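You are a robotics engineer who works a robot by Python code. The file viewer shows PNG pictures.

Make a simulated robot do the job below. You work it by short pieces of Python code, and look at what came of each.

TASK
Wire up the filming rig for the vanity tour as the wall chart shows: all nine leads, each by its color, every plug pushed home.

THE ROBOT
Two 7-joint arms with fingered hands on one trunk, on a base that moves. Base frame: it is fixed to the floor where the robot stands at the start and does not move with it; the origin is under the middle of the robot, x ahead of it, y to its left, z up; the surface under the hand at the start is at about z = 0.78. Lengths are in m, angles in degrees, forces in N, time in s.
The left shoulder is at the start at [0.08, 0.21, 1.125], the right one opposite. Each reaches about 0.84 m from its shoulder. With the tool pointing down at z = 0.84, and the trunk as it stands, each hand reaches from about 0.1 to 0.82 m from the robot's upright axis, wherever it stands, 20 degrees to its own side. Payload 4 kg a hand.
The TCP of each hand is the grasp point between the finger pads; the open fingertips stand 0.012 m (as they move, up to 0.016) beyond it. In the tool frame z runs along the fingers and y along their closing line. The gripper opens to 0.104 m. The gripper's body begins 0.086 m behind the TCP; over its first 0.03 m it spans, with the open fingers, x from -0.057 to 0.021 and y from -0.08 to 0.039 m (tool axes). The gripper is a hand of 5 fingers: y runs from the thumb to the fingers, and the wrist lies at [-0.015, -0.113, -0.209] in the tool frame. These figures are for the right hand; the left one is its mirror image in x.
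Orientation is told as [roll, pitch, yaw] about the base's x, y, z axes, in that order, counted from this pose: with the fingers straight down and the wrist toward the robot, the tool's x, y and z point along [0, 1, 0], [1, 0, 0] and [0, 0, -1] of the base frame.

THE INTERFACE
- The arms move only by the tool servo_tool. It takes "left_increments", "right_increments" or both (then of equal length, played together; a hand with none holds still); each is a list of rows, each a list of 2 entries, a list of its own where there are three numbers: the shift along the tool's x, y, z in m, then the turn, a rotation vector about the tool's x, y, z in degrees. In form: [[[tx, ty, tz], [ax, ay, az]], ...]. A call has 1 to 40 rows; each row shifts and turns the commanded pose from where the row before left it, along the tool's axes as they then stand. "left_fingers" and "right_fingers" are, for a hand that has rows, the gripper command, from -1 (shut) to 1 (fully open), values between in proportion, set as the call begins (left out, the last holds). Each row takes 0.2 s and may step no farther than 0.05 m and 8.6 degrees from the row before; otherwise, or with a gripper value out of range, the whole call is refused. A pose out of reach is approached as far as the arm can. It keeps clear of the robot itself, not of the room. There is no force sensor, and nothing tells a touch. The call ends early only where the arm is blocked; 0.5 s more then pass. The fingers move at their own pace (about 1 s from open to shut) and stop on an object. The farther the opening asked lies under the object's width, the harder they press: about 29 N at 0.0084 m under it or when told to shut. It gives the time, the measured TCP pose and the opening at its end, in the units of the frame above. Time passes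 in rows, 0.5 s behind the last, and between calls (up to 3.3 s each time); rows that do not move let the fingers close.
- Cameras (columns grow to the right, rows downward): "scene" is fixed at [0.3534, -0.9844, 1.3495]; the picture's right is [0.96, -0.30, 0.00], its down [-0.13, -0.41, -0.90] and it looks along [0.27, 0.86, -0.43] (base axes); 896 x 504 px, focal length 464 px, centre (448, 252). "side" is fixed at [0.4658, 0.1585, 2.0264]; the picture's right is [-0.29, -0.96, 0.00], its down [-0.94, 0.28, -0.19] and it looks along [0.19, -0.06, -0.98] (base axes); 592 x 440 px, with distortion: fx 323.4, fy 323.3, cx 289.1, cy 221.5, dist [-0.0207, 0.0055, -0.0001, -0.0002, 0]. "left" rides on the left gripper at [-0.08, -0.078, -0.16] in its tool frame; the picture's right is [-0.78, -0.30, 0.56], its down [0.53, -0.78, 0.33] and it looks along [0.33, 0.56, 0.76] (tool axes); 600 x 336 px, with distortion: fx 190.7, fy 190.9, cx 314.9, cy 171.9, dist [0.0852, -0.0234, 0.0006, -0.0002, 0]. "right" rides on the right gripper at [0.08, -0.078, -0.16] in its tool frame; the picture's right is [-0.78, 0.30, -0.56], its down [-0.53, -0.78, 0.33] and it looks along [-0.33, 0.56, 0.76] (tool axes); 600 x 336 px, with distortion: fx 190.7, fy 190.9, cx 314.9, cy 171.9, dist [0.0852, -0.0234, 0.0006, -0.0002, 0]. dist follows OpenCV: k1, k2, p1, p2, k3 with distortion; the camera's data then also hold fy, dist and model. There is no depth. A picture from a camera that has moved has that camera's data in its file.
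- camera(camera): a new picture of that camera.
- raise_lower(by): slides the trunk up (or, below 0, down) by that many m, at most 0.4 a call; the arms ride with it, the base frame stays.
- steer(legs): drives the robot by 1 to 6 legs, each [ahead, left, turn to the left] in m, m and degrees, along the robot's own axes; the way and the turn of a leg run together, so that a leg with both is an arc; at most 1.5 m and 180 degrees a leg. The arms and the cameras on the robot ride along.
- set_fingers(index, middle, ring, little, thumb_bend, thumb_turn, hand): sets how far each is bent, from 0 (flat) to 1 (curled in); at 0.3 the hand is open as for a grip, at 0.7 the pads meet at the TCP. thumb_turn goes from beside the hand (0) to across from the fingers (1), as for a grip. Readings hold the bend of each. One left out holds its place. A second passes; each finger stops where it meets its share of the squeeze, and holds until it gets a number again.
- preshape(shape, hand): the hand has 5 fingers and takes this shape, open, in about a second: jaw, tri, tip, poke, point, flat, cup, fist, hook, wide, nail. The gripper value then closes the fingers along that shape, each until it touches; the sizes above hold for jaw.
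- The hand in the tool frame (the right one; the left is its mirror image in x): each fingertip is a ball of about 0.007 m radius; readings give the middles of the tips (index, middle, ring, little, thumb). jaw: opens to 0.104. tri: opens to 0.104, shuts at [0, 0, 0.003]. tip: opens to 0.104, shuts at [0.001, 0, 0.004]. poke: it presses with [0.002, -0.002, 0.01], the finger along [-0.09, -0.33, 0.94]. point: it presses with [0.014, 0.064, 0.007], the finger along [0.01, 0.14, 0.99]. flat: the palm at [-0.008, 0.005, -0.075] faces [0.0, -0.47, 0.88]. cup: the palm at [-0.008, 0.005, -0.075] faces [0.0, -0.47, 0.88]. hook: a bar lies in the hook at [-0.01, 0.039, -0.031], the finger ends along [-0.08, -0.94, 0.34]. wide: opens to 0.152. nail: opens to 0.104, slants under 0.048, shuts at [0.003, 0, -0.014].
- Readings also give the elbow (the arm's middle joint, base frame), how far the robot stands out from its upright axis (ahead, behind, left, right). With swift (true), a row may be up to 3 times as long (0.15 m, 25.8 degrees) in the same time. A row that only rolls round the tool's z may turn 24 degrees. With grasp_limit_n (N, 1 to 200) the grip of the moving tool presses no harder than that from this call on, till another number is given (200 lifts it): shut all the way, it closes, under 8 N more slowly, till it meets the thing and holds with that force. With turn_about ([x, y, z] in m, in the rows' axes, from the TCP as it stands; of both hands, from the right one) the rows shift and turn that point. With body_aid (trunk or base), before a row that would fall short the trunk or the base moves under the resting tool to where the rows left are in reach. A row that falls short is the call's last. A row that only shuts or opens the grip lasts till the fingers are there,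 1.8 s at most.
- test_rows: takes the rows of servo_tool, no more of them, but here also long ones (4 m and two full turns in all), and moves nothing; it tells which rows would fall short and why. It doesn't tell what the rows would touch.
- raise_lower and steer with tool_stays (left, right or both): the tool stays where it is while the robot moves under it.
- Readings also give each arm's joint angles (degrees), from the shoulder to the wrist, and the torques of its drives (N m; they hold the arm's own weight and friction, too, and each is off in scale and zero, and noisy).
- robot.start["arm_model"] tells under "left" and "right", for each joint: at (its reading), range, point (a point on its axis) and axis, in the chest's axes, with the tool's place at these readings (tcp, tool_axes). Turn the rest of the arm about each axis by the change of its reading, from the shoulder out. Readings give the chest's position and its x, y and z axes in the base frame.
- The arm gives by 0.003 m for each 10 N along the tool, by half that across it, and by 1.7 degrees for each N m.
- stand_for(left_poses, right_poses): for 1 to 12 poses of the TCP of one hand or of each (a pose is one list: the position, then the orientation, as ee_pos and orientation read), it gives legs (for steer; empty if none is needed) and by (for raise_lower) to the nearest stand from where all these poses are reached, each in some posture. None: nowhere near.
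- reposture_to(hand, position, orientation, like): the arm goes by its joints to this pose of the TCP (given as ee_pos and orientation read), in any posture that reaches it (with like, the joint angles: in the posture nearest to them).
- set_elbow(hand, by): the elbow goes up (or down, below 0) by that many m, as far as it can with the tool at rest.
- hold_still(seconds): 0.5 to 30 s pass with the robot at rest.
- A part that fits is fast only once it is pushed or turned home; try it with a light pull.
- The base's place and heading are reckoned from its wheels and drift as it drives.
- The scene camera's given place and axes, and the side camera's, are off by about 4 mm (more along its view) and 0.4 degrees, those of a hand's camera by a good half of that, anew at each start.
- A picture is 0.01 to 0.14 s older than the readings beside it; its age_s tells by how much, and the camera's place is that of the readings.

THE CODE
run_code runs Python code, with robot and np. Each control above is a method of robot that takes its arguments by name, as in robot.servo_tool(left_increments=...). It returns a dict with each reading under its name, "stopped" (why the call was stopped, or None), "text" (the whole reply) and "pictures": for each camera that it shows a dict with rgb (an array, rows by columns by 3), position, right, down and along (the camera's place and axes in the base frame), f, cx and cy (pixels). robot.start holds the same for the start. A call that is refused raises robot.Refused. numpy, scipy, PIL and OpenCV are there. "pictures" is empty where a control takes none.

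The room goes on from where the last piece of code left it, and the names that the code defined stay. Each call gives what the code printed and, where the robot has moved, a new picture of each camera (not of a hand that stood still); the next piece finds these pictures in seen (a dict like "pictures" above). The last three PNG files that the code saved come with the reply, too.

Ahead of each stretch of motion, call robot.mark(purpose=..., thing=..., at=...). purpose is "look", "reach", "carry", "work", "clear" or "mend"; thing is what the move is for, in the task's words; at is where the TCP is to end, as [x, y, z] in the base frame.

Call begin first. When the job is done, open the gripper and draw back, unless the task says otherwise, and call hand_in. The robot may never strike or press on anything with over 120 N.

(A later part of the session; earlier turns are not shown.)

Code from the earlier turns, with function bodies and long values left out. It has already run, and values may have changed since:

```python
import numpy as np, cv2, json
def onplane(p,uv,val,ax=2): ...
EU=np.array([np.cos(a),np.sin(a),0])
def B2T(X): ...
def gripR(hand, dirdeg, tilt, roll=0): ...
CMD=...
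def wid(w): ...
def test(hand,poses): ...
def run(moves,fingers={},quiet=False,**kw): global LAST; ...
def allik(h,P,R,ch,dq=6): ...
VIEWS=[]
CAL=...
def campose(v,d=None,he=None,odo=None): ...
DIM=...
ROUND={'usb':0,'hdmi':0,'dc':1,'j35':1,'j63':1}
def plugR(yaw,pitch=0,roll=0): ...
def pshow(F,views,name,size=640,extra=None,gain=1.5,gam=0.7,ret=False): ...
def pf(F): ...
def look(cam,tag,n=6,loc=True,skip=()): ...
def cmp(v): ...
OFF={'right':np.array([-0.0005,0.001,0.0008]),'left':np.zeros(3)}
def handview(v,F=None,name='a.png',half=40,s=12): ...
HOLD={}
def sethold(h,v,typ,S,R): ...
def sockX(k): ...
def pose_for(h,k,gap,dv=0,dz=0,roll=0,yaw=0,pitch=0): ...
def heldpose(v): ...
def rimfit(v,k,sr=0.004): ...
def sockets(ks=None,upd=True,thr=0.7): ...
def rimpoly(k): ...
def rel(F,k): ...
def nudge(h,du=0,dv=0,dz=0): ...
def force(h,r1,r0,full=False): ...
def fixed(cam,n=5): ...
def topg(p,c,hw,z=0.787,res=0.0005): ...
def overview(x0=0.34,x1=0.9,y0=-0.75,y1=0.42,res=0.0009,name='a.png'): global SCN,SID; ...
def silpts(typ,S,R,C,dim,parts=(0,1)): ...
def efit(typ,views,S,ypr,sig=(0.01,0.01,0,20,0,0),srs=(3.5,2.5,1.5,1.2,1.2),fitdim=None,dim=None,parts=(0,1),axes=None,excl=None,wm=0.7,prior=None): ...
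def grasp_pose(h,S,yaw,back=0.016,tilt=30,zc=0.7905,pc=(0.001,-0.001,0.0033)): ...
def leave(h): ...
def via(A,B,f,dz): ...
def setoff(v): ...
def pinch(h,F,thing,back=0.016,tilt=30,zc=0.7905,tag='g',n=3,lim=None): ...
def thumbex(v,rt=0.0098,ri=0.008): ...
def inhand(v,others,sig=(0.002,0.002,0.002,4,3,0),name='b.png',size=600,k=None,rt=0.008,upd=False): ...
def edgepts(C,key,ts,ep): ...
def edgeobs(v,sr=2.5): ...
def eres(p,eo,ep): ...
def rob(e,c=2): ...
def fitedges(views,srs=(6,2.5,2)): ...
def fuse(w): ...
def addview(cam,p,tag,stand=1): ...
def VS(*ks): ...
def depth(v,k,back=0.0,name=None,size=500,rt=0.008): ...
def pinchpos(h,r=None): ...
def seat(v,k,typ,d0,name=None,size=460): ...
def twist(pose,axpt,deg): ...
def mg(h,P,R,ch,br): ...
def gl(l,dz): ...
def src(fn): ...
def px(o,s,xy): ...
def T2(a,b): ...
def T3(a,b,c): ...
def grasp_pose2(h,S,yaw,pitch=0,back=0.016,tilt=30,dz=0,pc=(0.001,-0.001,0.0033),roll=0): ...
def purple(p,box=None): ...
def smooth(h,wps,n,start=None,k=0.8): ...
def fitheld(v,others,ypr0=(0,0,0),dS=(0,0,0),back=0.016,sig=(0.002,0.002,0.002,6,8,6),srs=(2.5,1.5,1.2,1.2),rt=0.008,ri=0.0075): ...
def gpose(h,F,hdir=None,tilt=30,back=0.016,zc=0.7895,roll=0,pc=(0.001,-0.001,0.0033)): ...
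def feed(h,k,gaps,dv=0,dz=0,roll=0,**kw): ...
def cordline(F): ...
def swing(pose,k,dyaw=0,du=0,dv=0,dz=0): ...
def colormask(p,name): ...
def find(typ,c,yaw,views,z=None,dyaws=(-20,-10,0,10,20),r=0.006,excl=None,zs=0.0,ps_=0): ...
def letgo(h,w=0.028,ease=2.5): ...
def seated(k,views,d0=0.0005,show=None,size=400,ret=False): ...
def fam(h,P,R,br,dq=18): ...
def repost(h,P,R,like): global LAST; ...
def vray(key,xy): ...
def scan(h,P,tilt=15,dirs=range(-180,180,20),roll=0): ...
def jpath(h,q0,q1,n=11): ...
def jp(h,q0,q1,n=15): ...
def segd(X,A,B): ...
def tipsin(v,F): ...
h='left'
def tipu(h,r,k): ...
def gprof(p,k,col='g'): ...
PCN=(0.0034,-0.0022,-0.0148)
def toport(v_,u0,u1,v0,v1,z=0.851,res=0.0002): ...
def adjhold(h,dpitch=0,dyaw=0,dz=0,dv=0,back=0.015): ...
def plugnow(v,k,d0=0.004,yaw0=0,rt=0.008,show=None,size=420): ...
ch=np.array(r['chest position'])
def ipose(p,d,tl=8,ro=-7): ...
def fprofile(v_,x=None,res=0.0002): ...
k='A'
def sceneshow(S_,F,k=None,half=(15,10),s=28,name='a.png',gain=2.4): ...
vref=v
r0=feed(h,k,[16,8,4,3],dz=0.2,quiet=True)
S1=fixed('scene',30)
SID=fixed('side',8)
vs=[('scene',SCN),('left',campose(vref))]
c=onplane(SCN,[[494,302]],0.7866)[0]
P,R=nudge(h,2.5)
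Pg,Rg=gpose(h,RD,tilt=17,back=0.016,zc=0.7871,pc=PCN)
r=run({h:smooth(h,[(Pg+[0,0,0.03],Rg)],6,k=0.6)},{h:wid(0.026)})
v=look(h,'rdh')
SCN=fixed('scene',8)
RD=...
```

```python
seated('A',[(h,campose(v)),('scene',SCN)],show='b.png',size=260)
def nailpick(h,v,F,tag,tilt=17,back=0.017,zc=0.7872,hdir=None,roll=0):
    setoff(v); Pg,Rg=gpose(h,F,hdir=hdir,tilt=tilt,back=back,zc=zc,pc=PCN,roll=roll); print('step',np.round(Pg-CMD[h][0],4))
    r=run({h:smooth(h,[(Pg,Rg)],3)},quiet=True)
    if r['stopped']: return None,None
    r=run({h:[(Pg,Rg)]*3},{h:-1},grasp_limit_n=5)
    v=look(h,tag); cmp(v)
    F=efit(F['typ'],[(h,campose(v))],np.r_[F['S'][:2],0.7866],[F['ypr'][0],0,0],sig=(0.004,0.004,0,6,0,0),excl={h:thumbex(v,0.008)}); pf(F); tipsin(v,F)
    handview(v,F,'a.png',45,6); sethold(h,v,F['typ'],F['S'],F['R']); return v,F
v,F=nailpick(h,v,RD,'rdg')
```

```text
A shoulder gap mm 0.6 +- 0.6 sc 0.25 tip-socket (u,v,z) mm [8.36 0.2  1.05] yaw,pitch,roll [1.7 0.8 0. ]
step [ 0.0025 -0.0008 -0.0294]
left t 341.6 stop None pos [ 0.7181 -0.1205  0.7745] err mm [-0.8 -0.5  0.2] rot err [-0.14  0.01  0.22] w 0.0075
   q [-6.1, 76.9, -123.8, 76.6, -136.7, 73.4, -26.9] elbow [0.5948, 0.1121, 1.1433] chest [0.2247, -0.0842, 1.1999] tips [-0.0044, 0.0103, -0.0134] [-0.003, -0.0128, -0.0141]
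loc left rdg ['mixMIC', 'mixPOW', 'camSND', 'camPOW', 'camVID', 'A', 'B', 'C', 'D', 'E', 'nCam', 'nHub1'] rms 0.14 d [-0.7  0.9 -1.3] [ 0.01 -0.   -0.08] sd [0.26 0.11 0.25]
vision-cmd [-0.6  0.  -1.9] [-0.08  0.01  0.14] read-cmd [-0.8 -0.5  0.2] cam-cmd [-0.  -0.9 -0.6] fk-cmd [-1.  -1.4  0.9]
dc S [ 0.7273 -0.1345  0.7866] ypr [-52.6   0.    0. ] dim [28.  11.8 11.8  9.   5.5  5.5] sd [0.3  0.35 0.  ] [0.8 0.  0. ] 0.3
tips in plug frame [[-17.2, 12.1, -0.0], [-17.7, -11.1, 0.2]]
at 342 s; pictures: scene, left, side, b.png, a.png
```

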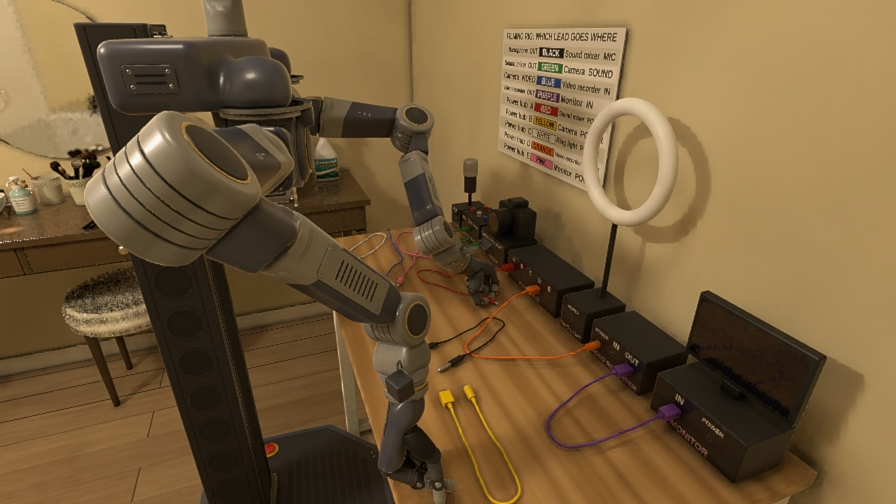

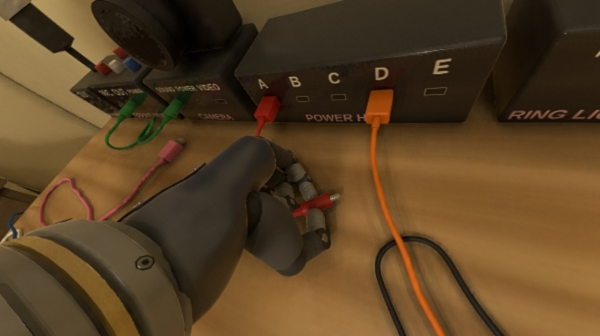

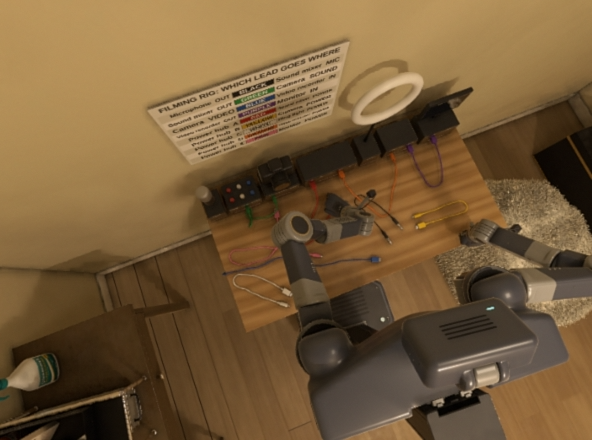

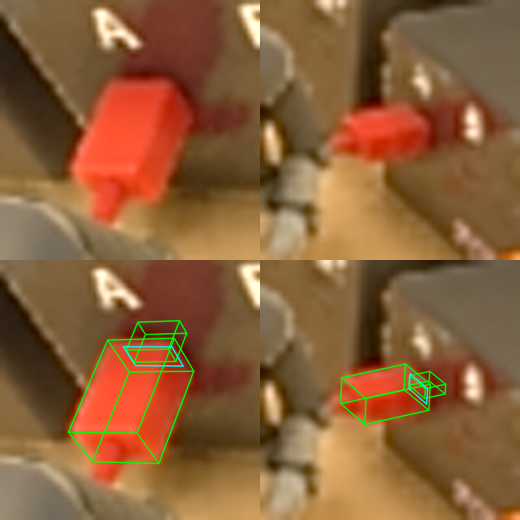

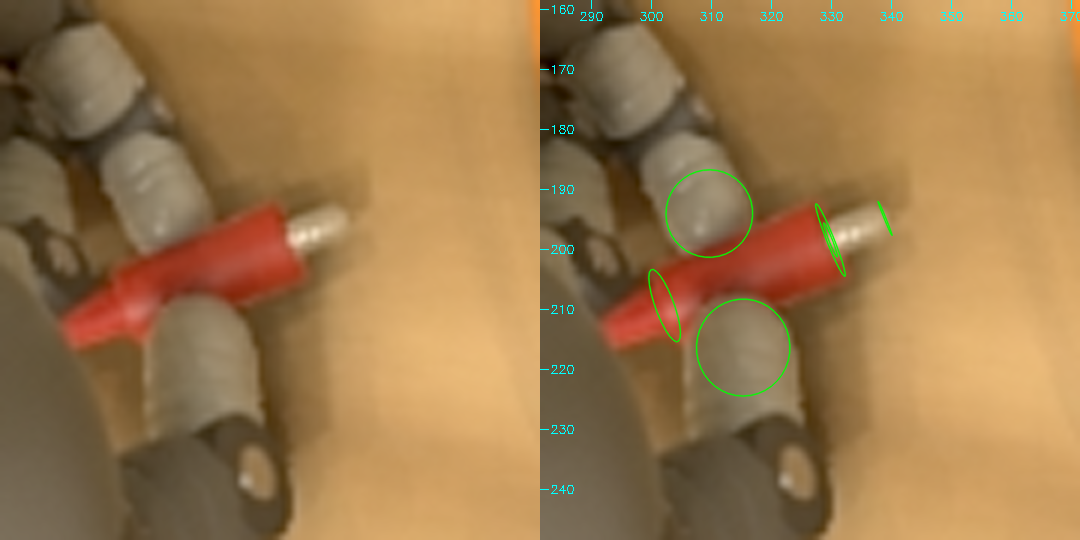

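```python
k='mixPOW'; RO=9
P,R=CMD[h]; E=pose_for(h,k,0.05,dz=0.003,roll=RO)
lift=[(P+[0,0,z],R) for z in (0.0,0.006,0.015,0.028)]
W=[(P+[-0.005,0.02,0.05],gripR(h,-42,17)),(np.array([0.70,0.03,0.835]),gripR(h,-18,17,3)),(np.array([0.705,0.14,0.83]),gripR(h,2,17,7)),E]
ps=lift+smooth(h,W,15,start=lift[-1],k=0.45); print(len(ps))
Pf,Rf=pose_for(h,k,-0.012,roll=RO); print('hand camera at home (u,v,z)',np.round(B2T(Pf+Rf@np.array([-0.08,-0.078,-0.16])),3),mg(h,Pf,Rf,ch,1))
robot.mark(purpose='carry',thing='red round plug to mixer POWER',at=pose_for(h,k,-0.009,roll=RO)[0].tolist())
r=run({h:ps},{h:-1},grasp_limit_n=14)
v=look(h,'rds'); cmp(v); SCN=fixed('scene',24)
F,vs=fitheld(v,[],back=0.017,sig=(0.002,0.002,0.0007,6,2.5,0)); pf(F); rel(F,k); tipsin(v,F)
pshow(F,vs,'a.png',420); sceneshow(SCN,F,k,name='b.png',s=24)
```

```text
19
hand camera at home (u,v,z) [0.828 0.03  0.969] 23[66, -127, 92, -19]
left t 345.9 stop None pos [0.7218 0.1883 0.8077] err mm [ 0.9 -0.1 -2.2] rot err [0.02 0.36 0.12] w 0.0061
   q [23.5, 81.0, -126.4, 81.5, -123.0, 94.1, -7.1] elbow [0.5675, 0.2596, 1.1635] chest [0.2249, -0.0816, 1.1984] tips [-0.0041, 0.0098, -0.014] [-0.003, -0.0128, -0.0141]
loc left rds ['mixPOW', 'camSND'] rms 0.05 d [-1.1  0.5 -1.3] [ 0.    0.03 -0.04] sd [0.26 0.22 0.35]
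vision-cmd [ 0.7  0.8 -3.8] [0.06 0.42 0.07] read-cmd [ 0.9 -0.1 -2.2] cam-cmd [ 1.8  0.3 -2.5] fk-cmd [ 0.2  1.2 -1. ]
dc S [0.7387 0.186  0.8197] ypr [ 5.2 -0.6  9.1] dim [28.  11.8 11.8  9.   5.5  5.5] sd [0.41 0.47 0.67] [1.9 2.4 0. ] 0.14
tip-socket (u,v,z) mm [-49.65   0.63   1.36] yaw,pitch,roll [ 0.8 -0.6  9.1]
tips in plug frame [[-17.2, 12.2, 0.2], [-17.5, -10.4, 0.0]]
at 346 s; pictures: scene, left, side, a.png, b.png
```

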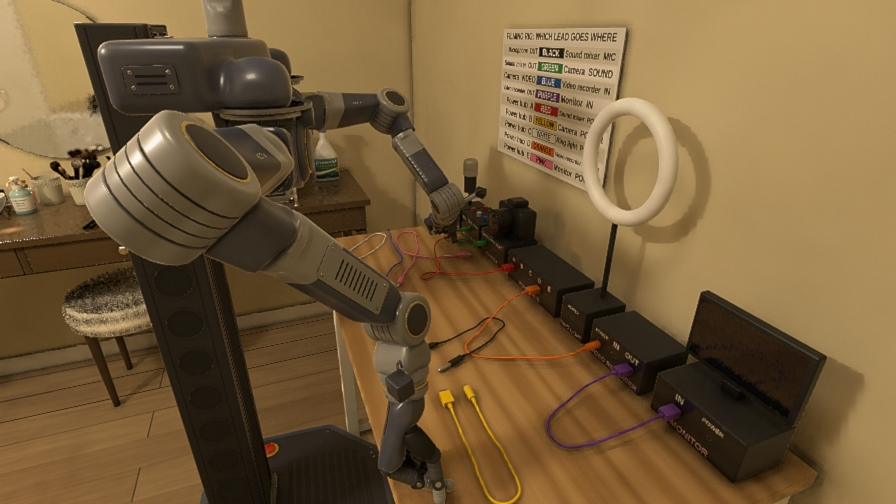

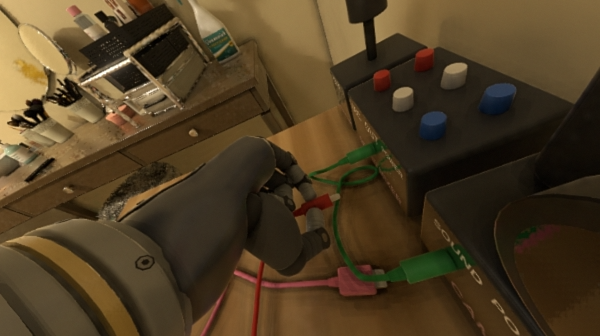

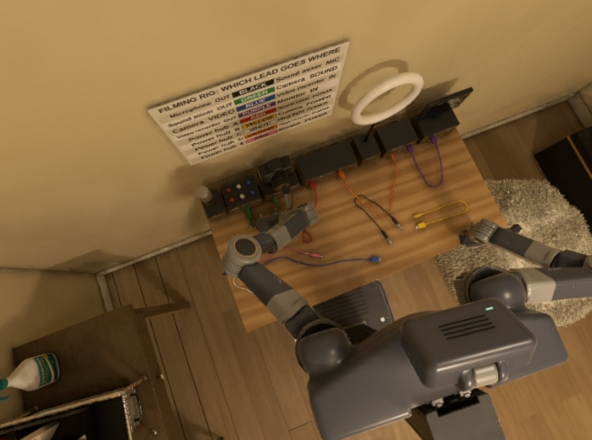

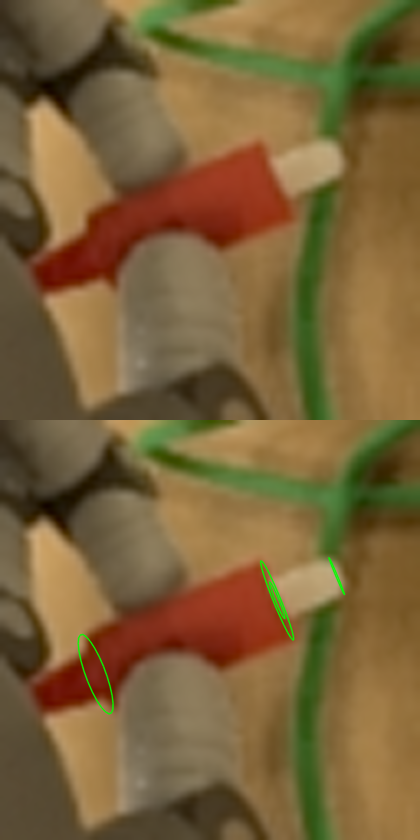

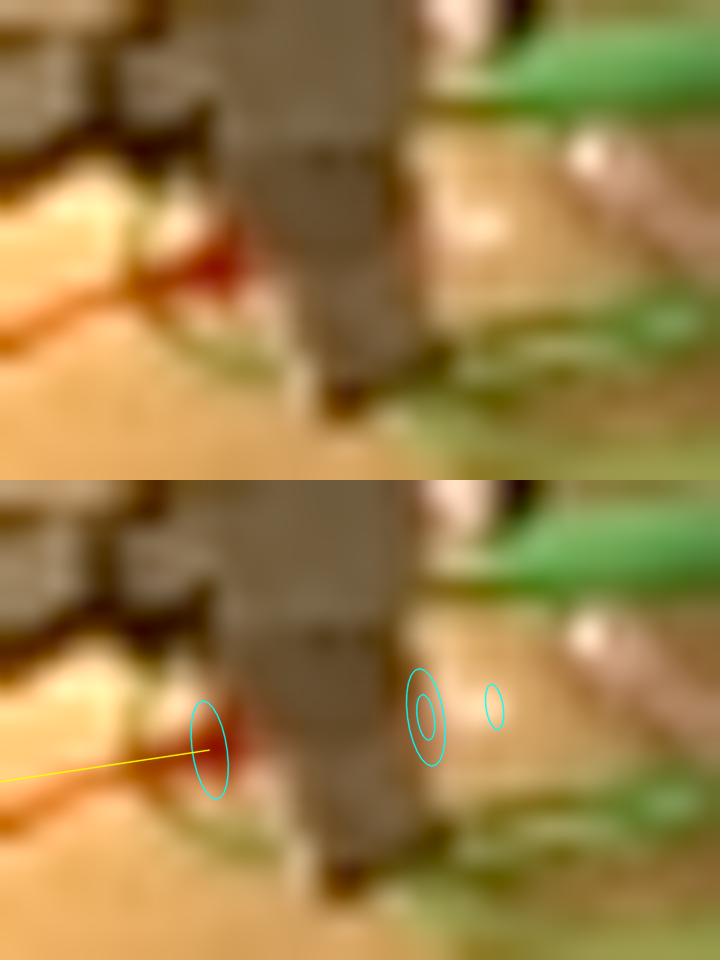

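```python
DL=np.array([-0.0005,0.0004,-0.0009,0,0,0])
def near(h,k,tag,roll=0,back=0.017,gaps=(35,18,8,3.5,3),dz=0,dv=0,show=True):
    global r0,S1
    r0=feed(h,k,list(gaps),roll=roll,dz=dz,dv=dv,quiet=True); tipu(h,r0,k)
    v=look(h,tag,loc=False); v['d']=(DL if h=='left' else np.zeros(6)).copy(); cmp(v)
    F,vs=fitheld(v,[],back=back,sig=(0.002,0.002,0.0003,6,1,0 if ROUND[HOLD[h]['typ']] else 1)); d=rel(F,k)
    S1=fixed('scene',24); typ=HOLD[h]['typ']
    Fi=dict(typ=typ,S=sockX(k)+(d[0]*1e-3-DIM[typ][3])*EU,R=plugR(CAL['ang'],0,0))
    if show: pshow(F,vs,'a.png',420,extra=[rimpoly(k)],gain=2.2); sceneshow(S1,Fi,k,name='b.png',s=24,gain=2.6)
    return v,F,d
sethold(h,v,'dc',F['S'],F['R']); vref=v; OFF[h]=np.array([0.0003,0.0006,-0.0026])
v,F,d=near(h,k,'rdn',roll=RO)
```

```text
tip by reading (u,v,z) mm [-5.1 -0.6  2.6] w 0.0061 [-0.0041, 0.0098, -0.014] [-0.003, -0.0128, -0.0141]
vision-cmd [-1.1  0.3 -2.1] [-0.03  0.18  0.44] read-cmd [-1.9 -0.4  0.1] cam-cmd [-0.6 -0.1 -1.2] fk-cmd [-2.  -0.  -0.3]
tip-socket (u,v,z) mm [-3.62  0.06  0.4 ] yaw,pitch,roll [ 0.4 -0.2  9. ]
at 347 s; pictures: scene, left, side, a.png, b.png
```

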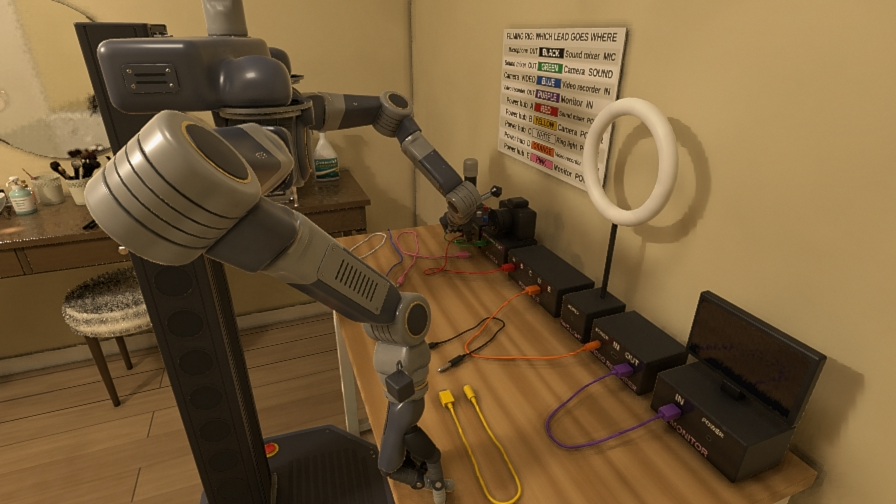

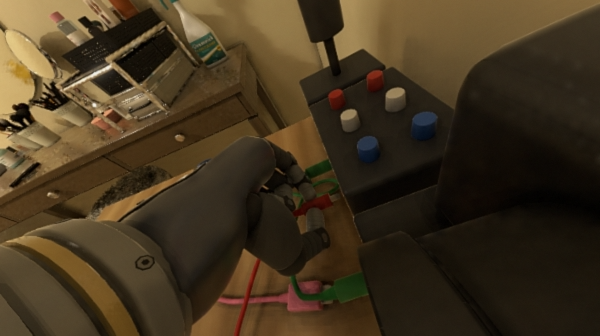

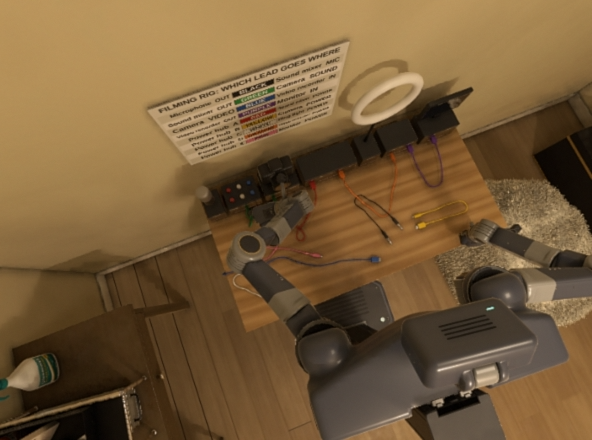

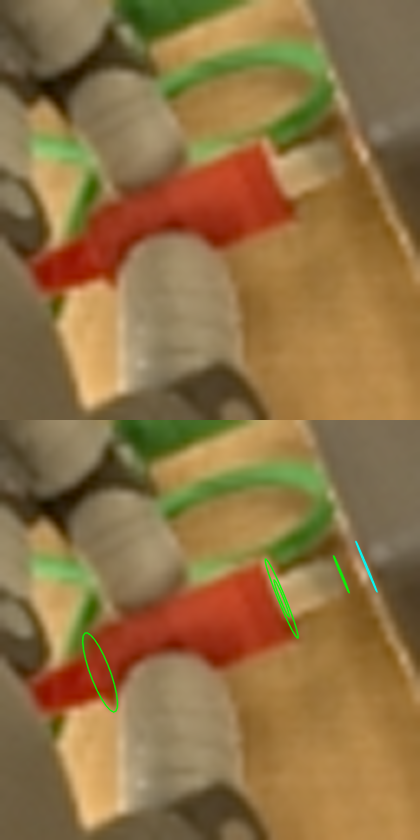

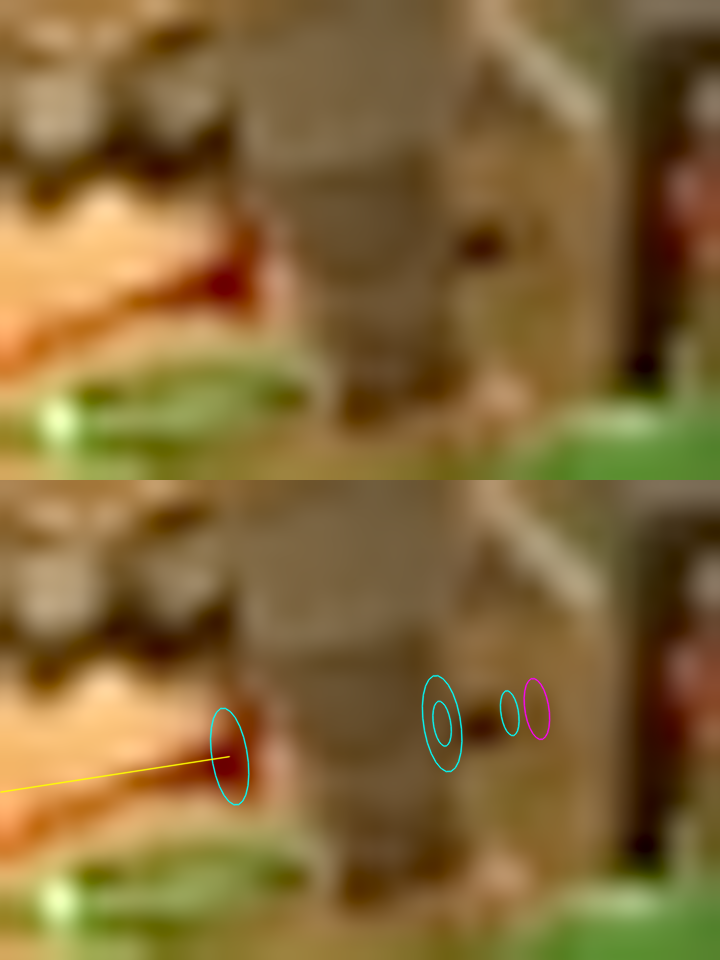

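```python
DZ,DV=0.7,0.0
r=feed(h,k,[1.5,-0.5,-3,-5],dz=DZ,dv=DV,roll=RO,quiet=True); force(h,r,r0); tipu(h,r,k)
v=look(h,'rdin',loc=False); v['d']=DL.copy()
F,vs=fitheld(v,[],back=0.017,sig=(0.002,0.002,0.0003,6,1,0)); d=rel(F,k)
pshow(F,vs,'a.png',420,extra=[rimpoly(k)],gain=2.2)
```

```text
hand pushes (u,v,z) N [ 4.5  0.4 -1.4] resid [-0.14 -0.17  0.36 -0.52  0.04  0.03 -0.07]
  tip by reading (u,v,z) mm [ 3.4 -1.2  2.8] w 0.006 [-0.0041, 0.0098, -0.014] [-0.0018, -0.0128, -0.0163]
tip-socket (u,v,z) mm [ 2.28 -0.09  0.08] yaw,pitch,roll [ 0.9 -0.1  9. ]
at 348 s; pictures: scene, left, side, a.png
```

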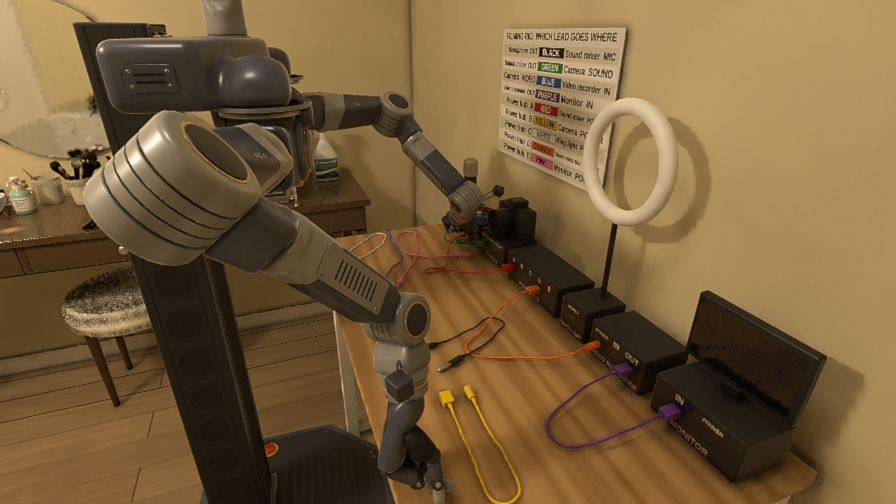

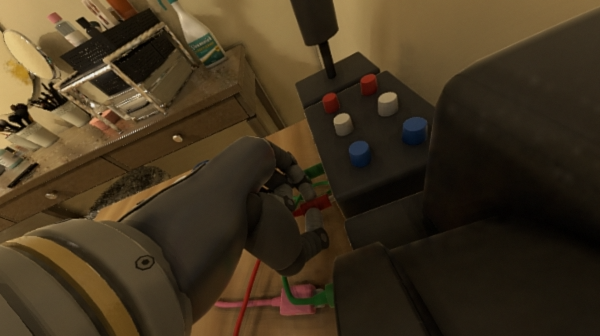

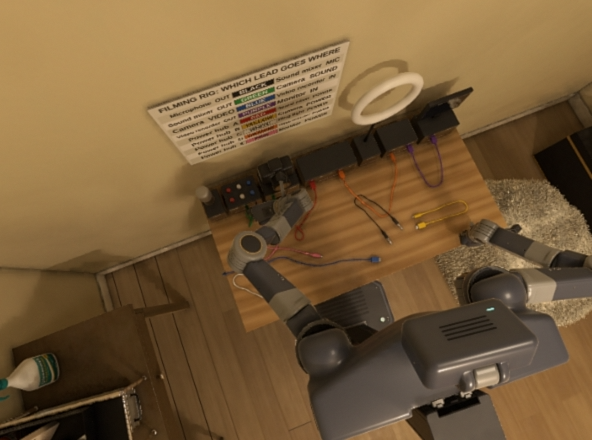

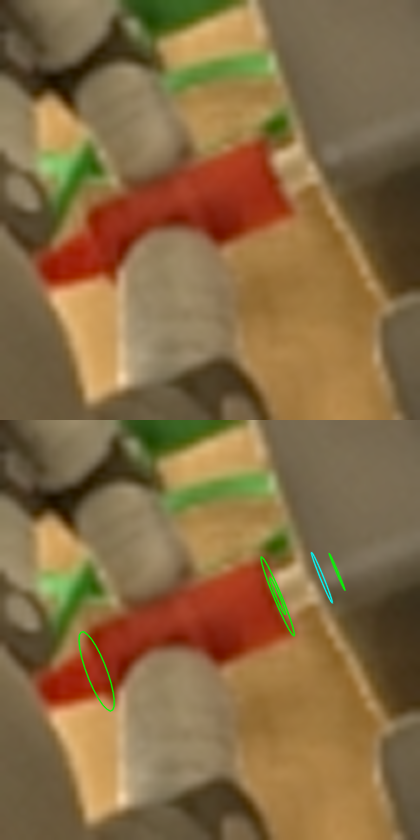

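```python
robot.mark(purpose='work',thing='push red round plug home in mixer POWER',at=pose_for(h,k,-0.009,roll=RO)[0].tolist())
DZ=1.1
r=feed(h,k,[-8,-11,-14,-14],dz=DZ,dv=DV,roll=RO,quiet=True); force(h,r,r0); tipu(h,r,k)
v=look(h,'rdin2',loc=False); v['d']=DL.copy()
F=plugnow(v,k,d0=0.003,show='a.png'); tipsin(v,F)
```

```text
hand pushes (u,v,z) N [ 9.6  0.2 -2. ] resid [-0.    0.83  0.35 -0.62  0.12 -0.01 -0.13]
  tip by reading (u,v,z) mm [ 8.9 -0.9  2.8] w 0.006 [-0.0041, 0.0098, -0.014] [-0.0009, -0.013, -0.0157]
shoulder gap mm 2.8 +- 3.0 sc 0.12 tip-socket (u,v,z) mm [6.15 0.2  0.  ] yaw,pitch,roll [-2. -0.  0.]
tips in plug frame [[-14.3, 11.4, 3.0], [-16.1, -11.5, 0.1]]
at 350 s; pictures: scene, left, side, a.png
```

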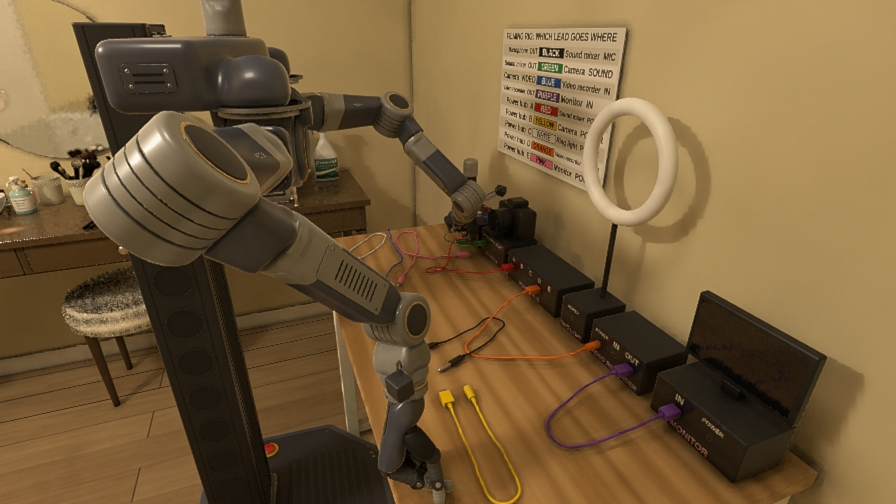

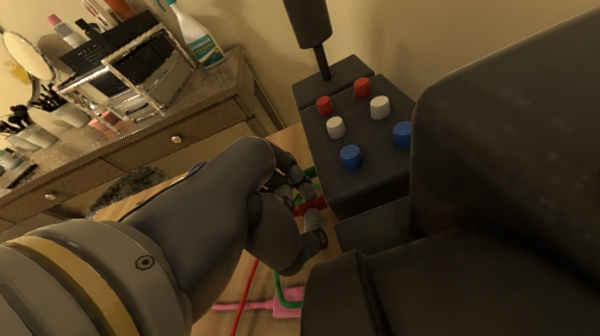

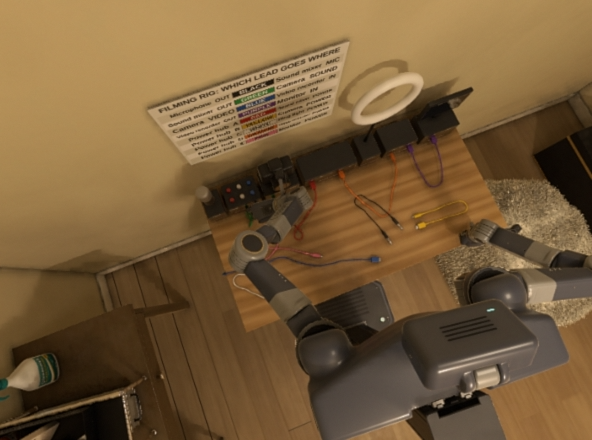

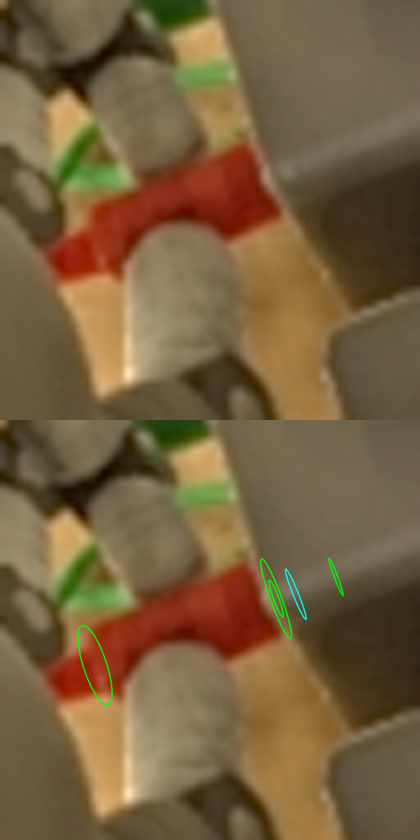

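```python
r=feed(h,k,[-17,-19,-20,-20],dz=DZ,dv=DV,roll=RO,quiet=True); force(h,r,r0); tipu(h,r,k)
v=look(h,'rdin3',loc=False); v['d']=DL.copy()
Fi=dict(typ='dc',S=sockX(k),R=plugR(CAL['ang'],0,0),dim=np.array(DIM['dc']))
pshow(Fi,[(h,campose(v))],'a.png',520,gain=2.4)
```

```text
hand pushes (u,v,z) N [15.8  1.4 -4.4] resid [-0.17  0.81  0.28 -0.7   0.08  0.01 -0.19]
  tip by reading (u,v,z) mm [12.  -1.9  2.9] w 0.0062 [-0.0041, 0.0098, -0.014] [0.0002, -0.0127, -0.0161]
at 351 s; pictures: scene, left, side, a.png
```

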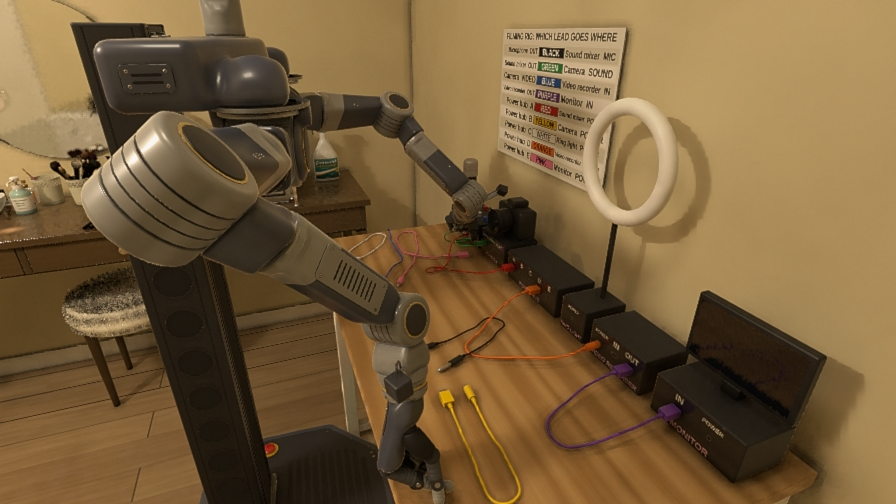

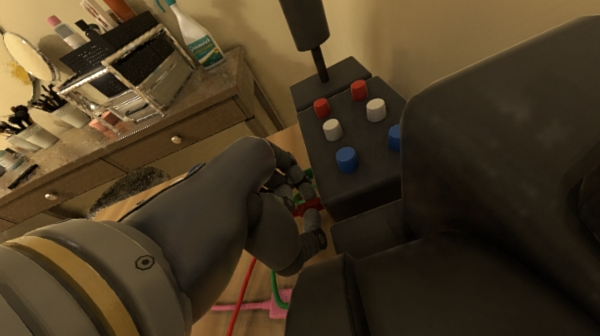

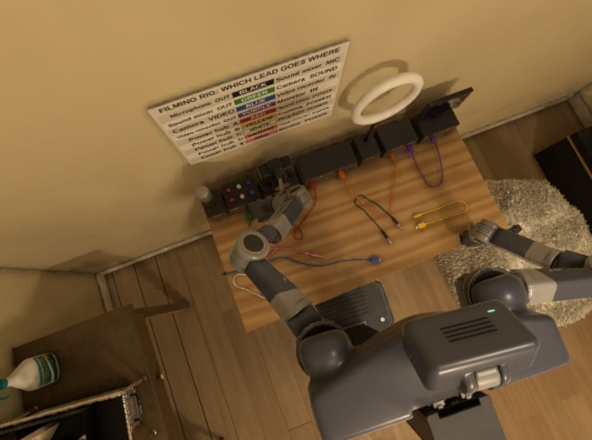

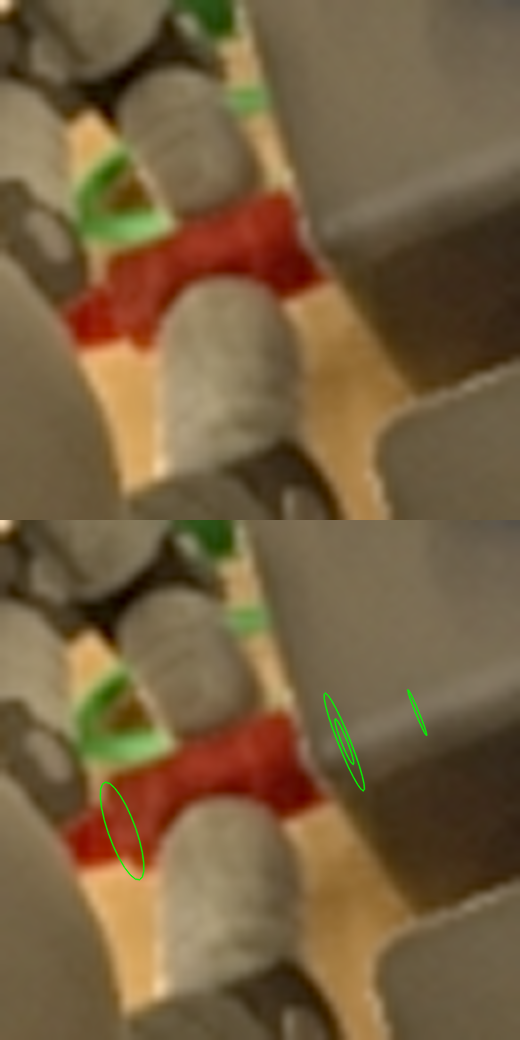

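```python
r=feed(h,k,[-13,-6,-6],dz=DZ,dv=DV,roll=RO,quiet=True); force(h,r,r0); tipu(h,r,k)
v=look(h,'rdpull',loc=False); v['d']=DL.copy()
pshow(Fi,[(h,campose(v))],'a.png',360,gain=2.4)
ch=np.array(r['chest position'])
VV={(v_['cam'],v_['tag']):v_ for v_ in VIEWS}
vs=[('left',campose(VV[('left','g1g')])),('side',SID),('l2',campose(VV[('left','gA')]))]
K1=efit('j63',vs,[0.5208,-0.2558,0.7866],[-167.4,0,0],sig=(0.004,0.004,0,6,0,0)); pf(K1)
Pg,Rg=gpose(h,K1,tilt=15,back=0.015,zc=0.7872,pc=PCN); print(Pg); fam(h,Pg,Rg,1,12)
```

```text
hand pushes (u,v,z) N [-3.2  1.9 -1.4] resid [ 0.16  0.49  0.17 -0.18  0.1  -0.02  0.01]
  tip by reading (u,v,z) mm [8.8 0.1 2.6] w 0.0058 [-0.0037, 0.0082, -0.0139] [-0.0035, -0.0136, -0.0154]
j63 S [ 0.5217 -0.2561  0.7866] ypr [-164.6    0.     0. ] dim [28.  11.8 11.8 30.   6.4  6.4] sd [0.27 0.19 0.  ] [0.6 0.  0. ] 0.44
[ 0.5359 -0.255   0.7746]
[-92  52  96  80 168  80 109] [ 0.28 -0.11  1.02] -3
[-92  42  84  80 178  81 119] [ 0.28 -0.07  0.98] -13
[-89  63 108  80 156  76  98] [ 0.29 -0.14  1.07] 7
[ -89   34   72   80 -174   81  128] [ 0.29 -0.04  0.95] -9
[-84  73 120  80 145  71  88] [ 0.32 -0.16  1.12] 18
[ -84   28   60   80 -167   80  134] [ 0.3  -0.01  0.93] -3
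[-78  82 132  80 136  64  78] [ 0.35 -0.17  1.17] 15
[ -78   24   48   80 -162   78  139] [0.31 0.02 0.92] 2
[-70  89 144  80 127  56  70] [ 0.4  -0.16  1.21] 3
[ -70   21   36   80 -158   77  143] [0.33 0.03 0.92] 5
[ -61   19   24   80 -155   76  146] [0.34 0.05 0.91] 9
[ -52   18   12   80 -152   74  149] [0.35 0.06 0.91] 12
[ -43   18    0   80 -149   73  151] [0.36 0.07 0.91] 14
[ -34   18  -12   80 -147   71  154] [0.37 0.09 0.91] 17
[ -25   19  -24   80 -144   70  157] [0.38 0.1  0.91] 15
[ -17   89 -144   80   68    3   57] [0.59 0.05 1.22] 3
[ -17   21  -36   80 -141   68  159] [0.4  0.11 0.92] 12
[  -9   82 -132   80  -86    8 -162] [0.6  0.09 1.18] 10
[  -9   24  -48   80 -137   65  163] [0.41 0.12 0.92] 9
[  -2   73 -120   80  -98   19 -163] [0.59 0.13 1.13] 8
[  -2   28  -60   80 -133   61  167] [0.44 0.14 0.93] 5
[   3   63 -108   80 -106   30 -169] [0.57 0.16 1.07] 2
[   3   34  -72   80 -128   57  172] [0.46 0.15 0.95] 0
[   5   52  -96   80 -114   41 -176] [0.54 0.17 1.02] -3
[   5   42  -84   80 -122   50  177] [0.5  0.16 0.98] -5
at 351 s; pictures: scene, left, side, a.png
```

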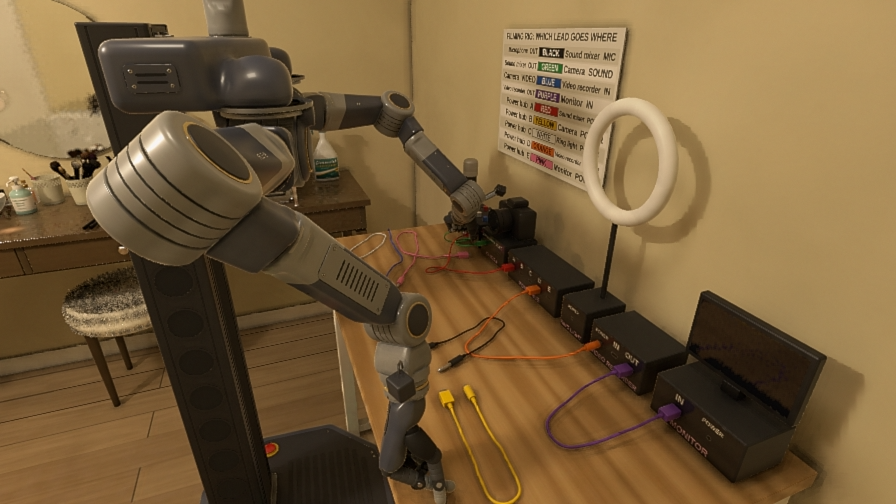

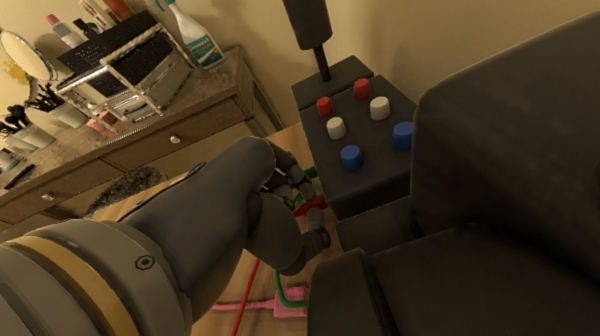

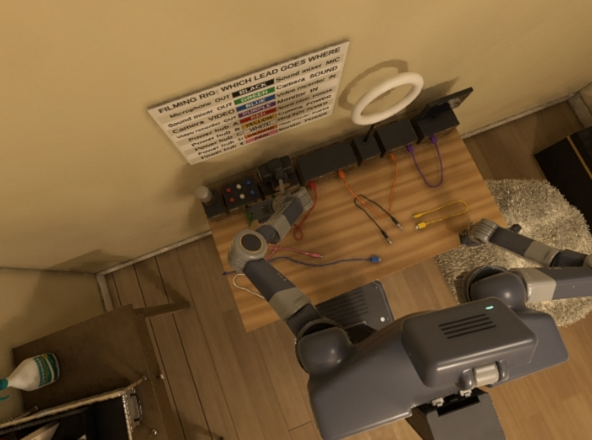

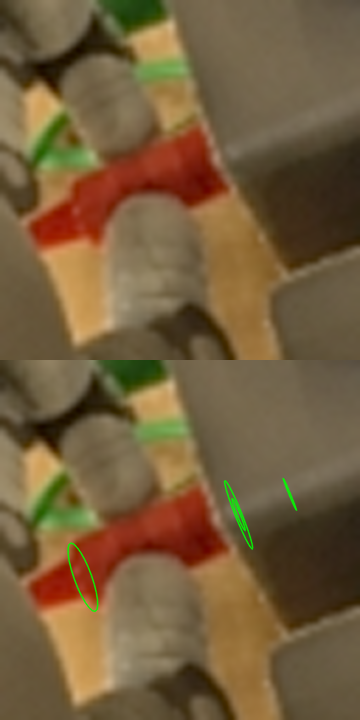

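```python
OFF[h]=np.array([-0.0003,-0.0001,-0.0018])
Pg,Rg=gpose(h,K1,tilt=15,back=0.015,zc=0.7872,pc=PCN,hdir=-162)
P,R=nudge(h,3)
W=[(P-0.010*EU+[0,0,0.03],R),(np.array([0.72,0.10,0.86]),gripR(h,-10,16,2)),(np.array([0.69,-0.08,0.86]),gripR(h,-55,15,-4)),(np.array([0.62,-0.21,0.84]),gripR(h,-115,15,-2)),(Pg+[0,0,0.03],Rg)]
ps=smooth(h,W,22,start=(P,R),k=0.5); print(len(ps)); print(test(h,[(P,R)]+ps+[(Pg,Rg)]))
for p_,R_ in ps[::3]:
    s=[x for x in allik(h,p_,R_,ch,12) if x[0][5]>0 and x[0][2]==-120]; print(np.round(p_,2),np.round(s[0][0]) if s else None)
```

```text
33
every row is in reach
left fingertips at the last pose, as now bent (base frame): [[0.539, -0.262, 0.788], [0.558, -0.244, 0.828], [0.574, -0.237, 0.829], [0.586, -0.232, 0.831], [0.534, -0.241, 0.788]]
[0.78 0.19 0.82] [  22.   79. -120.   71. -127.   93.  -18.]
[0.76 0.18 0.85] [  26.   84. -120.   82. -125.   94.  -17.]
[0.72 0.11 0.86] [  22.   87. -120.   93. -123.   93.  -13.]
[0.71 0.04 0.86] [  16.   88. -120.   97. -125.   89.  -18.]
[ 0.7  -0.05  0.86] [   9.   90. -120.   98. -128.   80.  -28.]
[ 0.68 -0.12  0.86] [   5.   90. -120.   99. -134.   70.  -41.]
[ 0.65 -0.17  0.85] [   3.   87. -120.   98. -141.   58.  -57.]
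[ 0.62 -0.21  0.84] [   3.   85. -120.   96. -142.   44.  -76.]
[ 0.59 -0.23  0.83] [   2.   83. -120.   92. -138.   33.  -96.]
[ 0.57 -0.24  0.82] [   1.   81. -120.   89. -127.   25. -117.]
[ 0.55 -0.25  0.81] [  -1.   79. -120.   87. -113.   21. -139.]
at 351 s; pictures: scene, side
```

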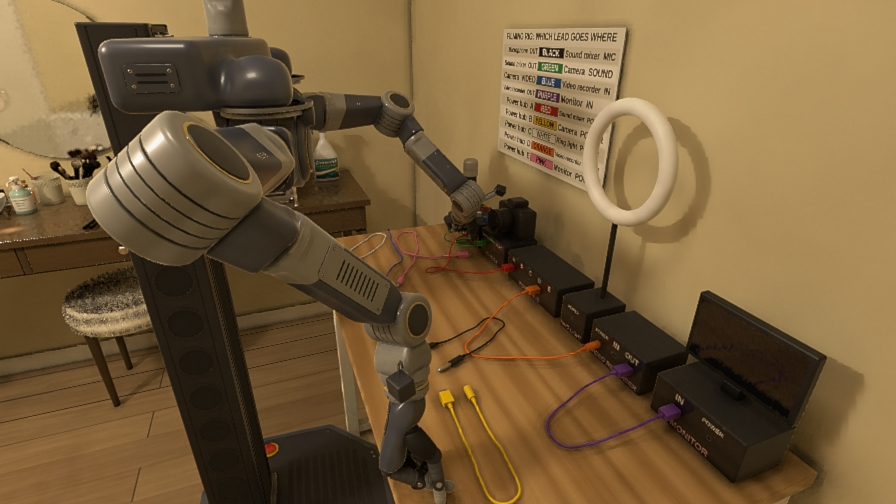

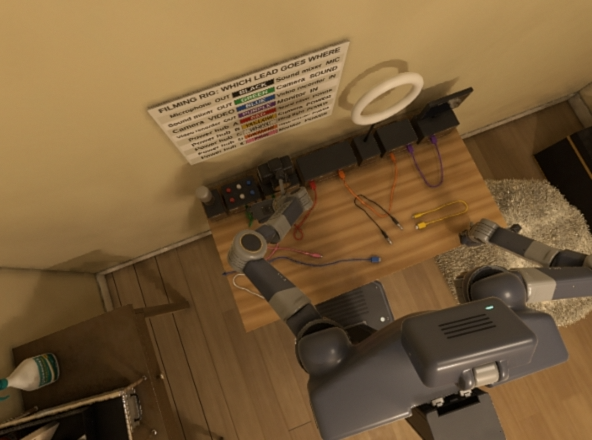

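```python
robot.mark(purpose='clear',thing='red plug in mixer POWER',at=(P-0.010*EU+[0,0,0.03]).tolist())
r=run({h:[(P,R)]*2},{h:wid(0.021)},quiet=True)
robot.mark(purpose='reach',thing='black lead, first plug',at=Pg.tolist())
ps=smooth(h,W,22,k=0.35); print(len(ps))
r=run({h:ps})
v=look(h,'k1h'); cmp(v); SCN=fixed('scene',8)
K1=efit('j63',[(h,campose(v))],K1['S'],K1['ypr'],sig=(0.004,0.004,0.0,6,0,0),excl={h:thumbex(v,0.008)}); pf(K1); tipsin(v,K1)
handview(v,K1,'a.png',60,5)
overview(0.45,0.85,-0.40,0.42,0.0007,'b.png')
```

```text
30
left t 358.7 stop None pos [ 0.5379 -0.2547  0.8033] err mm [ 1.3 -0.4 -0.5] rot err [0.16 0.16 0.4 ] w 0.0214
   q [-14.3, 93.2, -140.2, 85.0, -130.4, 1.8, -103.0] elbow [0.5942, 0.0684, 1.2344] chest [0.2232, -0.0844, 1.2016] tips [-0.002, 0.0179, -0.0146] [-0.002, -0.0184, -0.0149]
loc left k1h ['recPOW', 'recIN', 'recOUT', 'monIN', 'monPOW', 'nRec1', 'nRec2'] rms 0.07 d [-0.1  0.4 -0.1] [-0.06 -0.02 -0.01] sd [0.71 0.48 0.6 ]
vision-cmd [ 0.5 -1.6 -1.7] [0.1  0.08 0.43] read-cmd [ 1.3 -0.4 -0.5] cam-cmd [ 0.6 -1.7 -1.7] fk-cmd [-2.  -2.1  1.2]
j63 S [ 0.5218 -0.2568  0.7866] ypr [-164.8    0.     0. ] dim [28.  11.8 11.8 30.   6.4  6.4] sd [0.43 0.16 0.  ] [0.5 0.  0. ] 0.44
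tips in plug frame [[-17.9, 20.9, 30.1], [-15.9, -15.3, 30.5]]
at 359 s; pictures: scene, left, side, a.png, b.png
```

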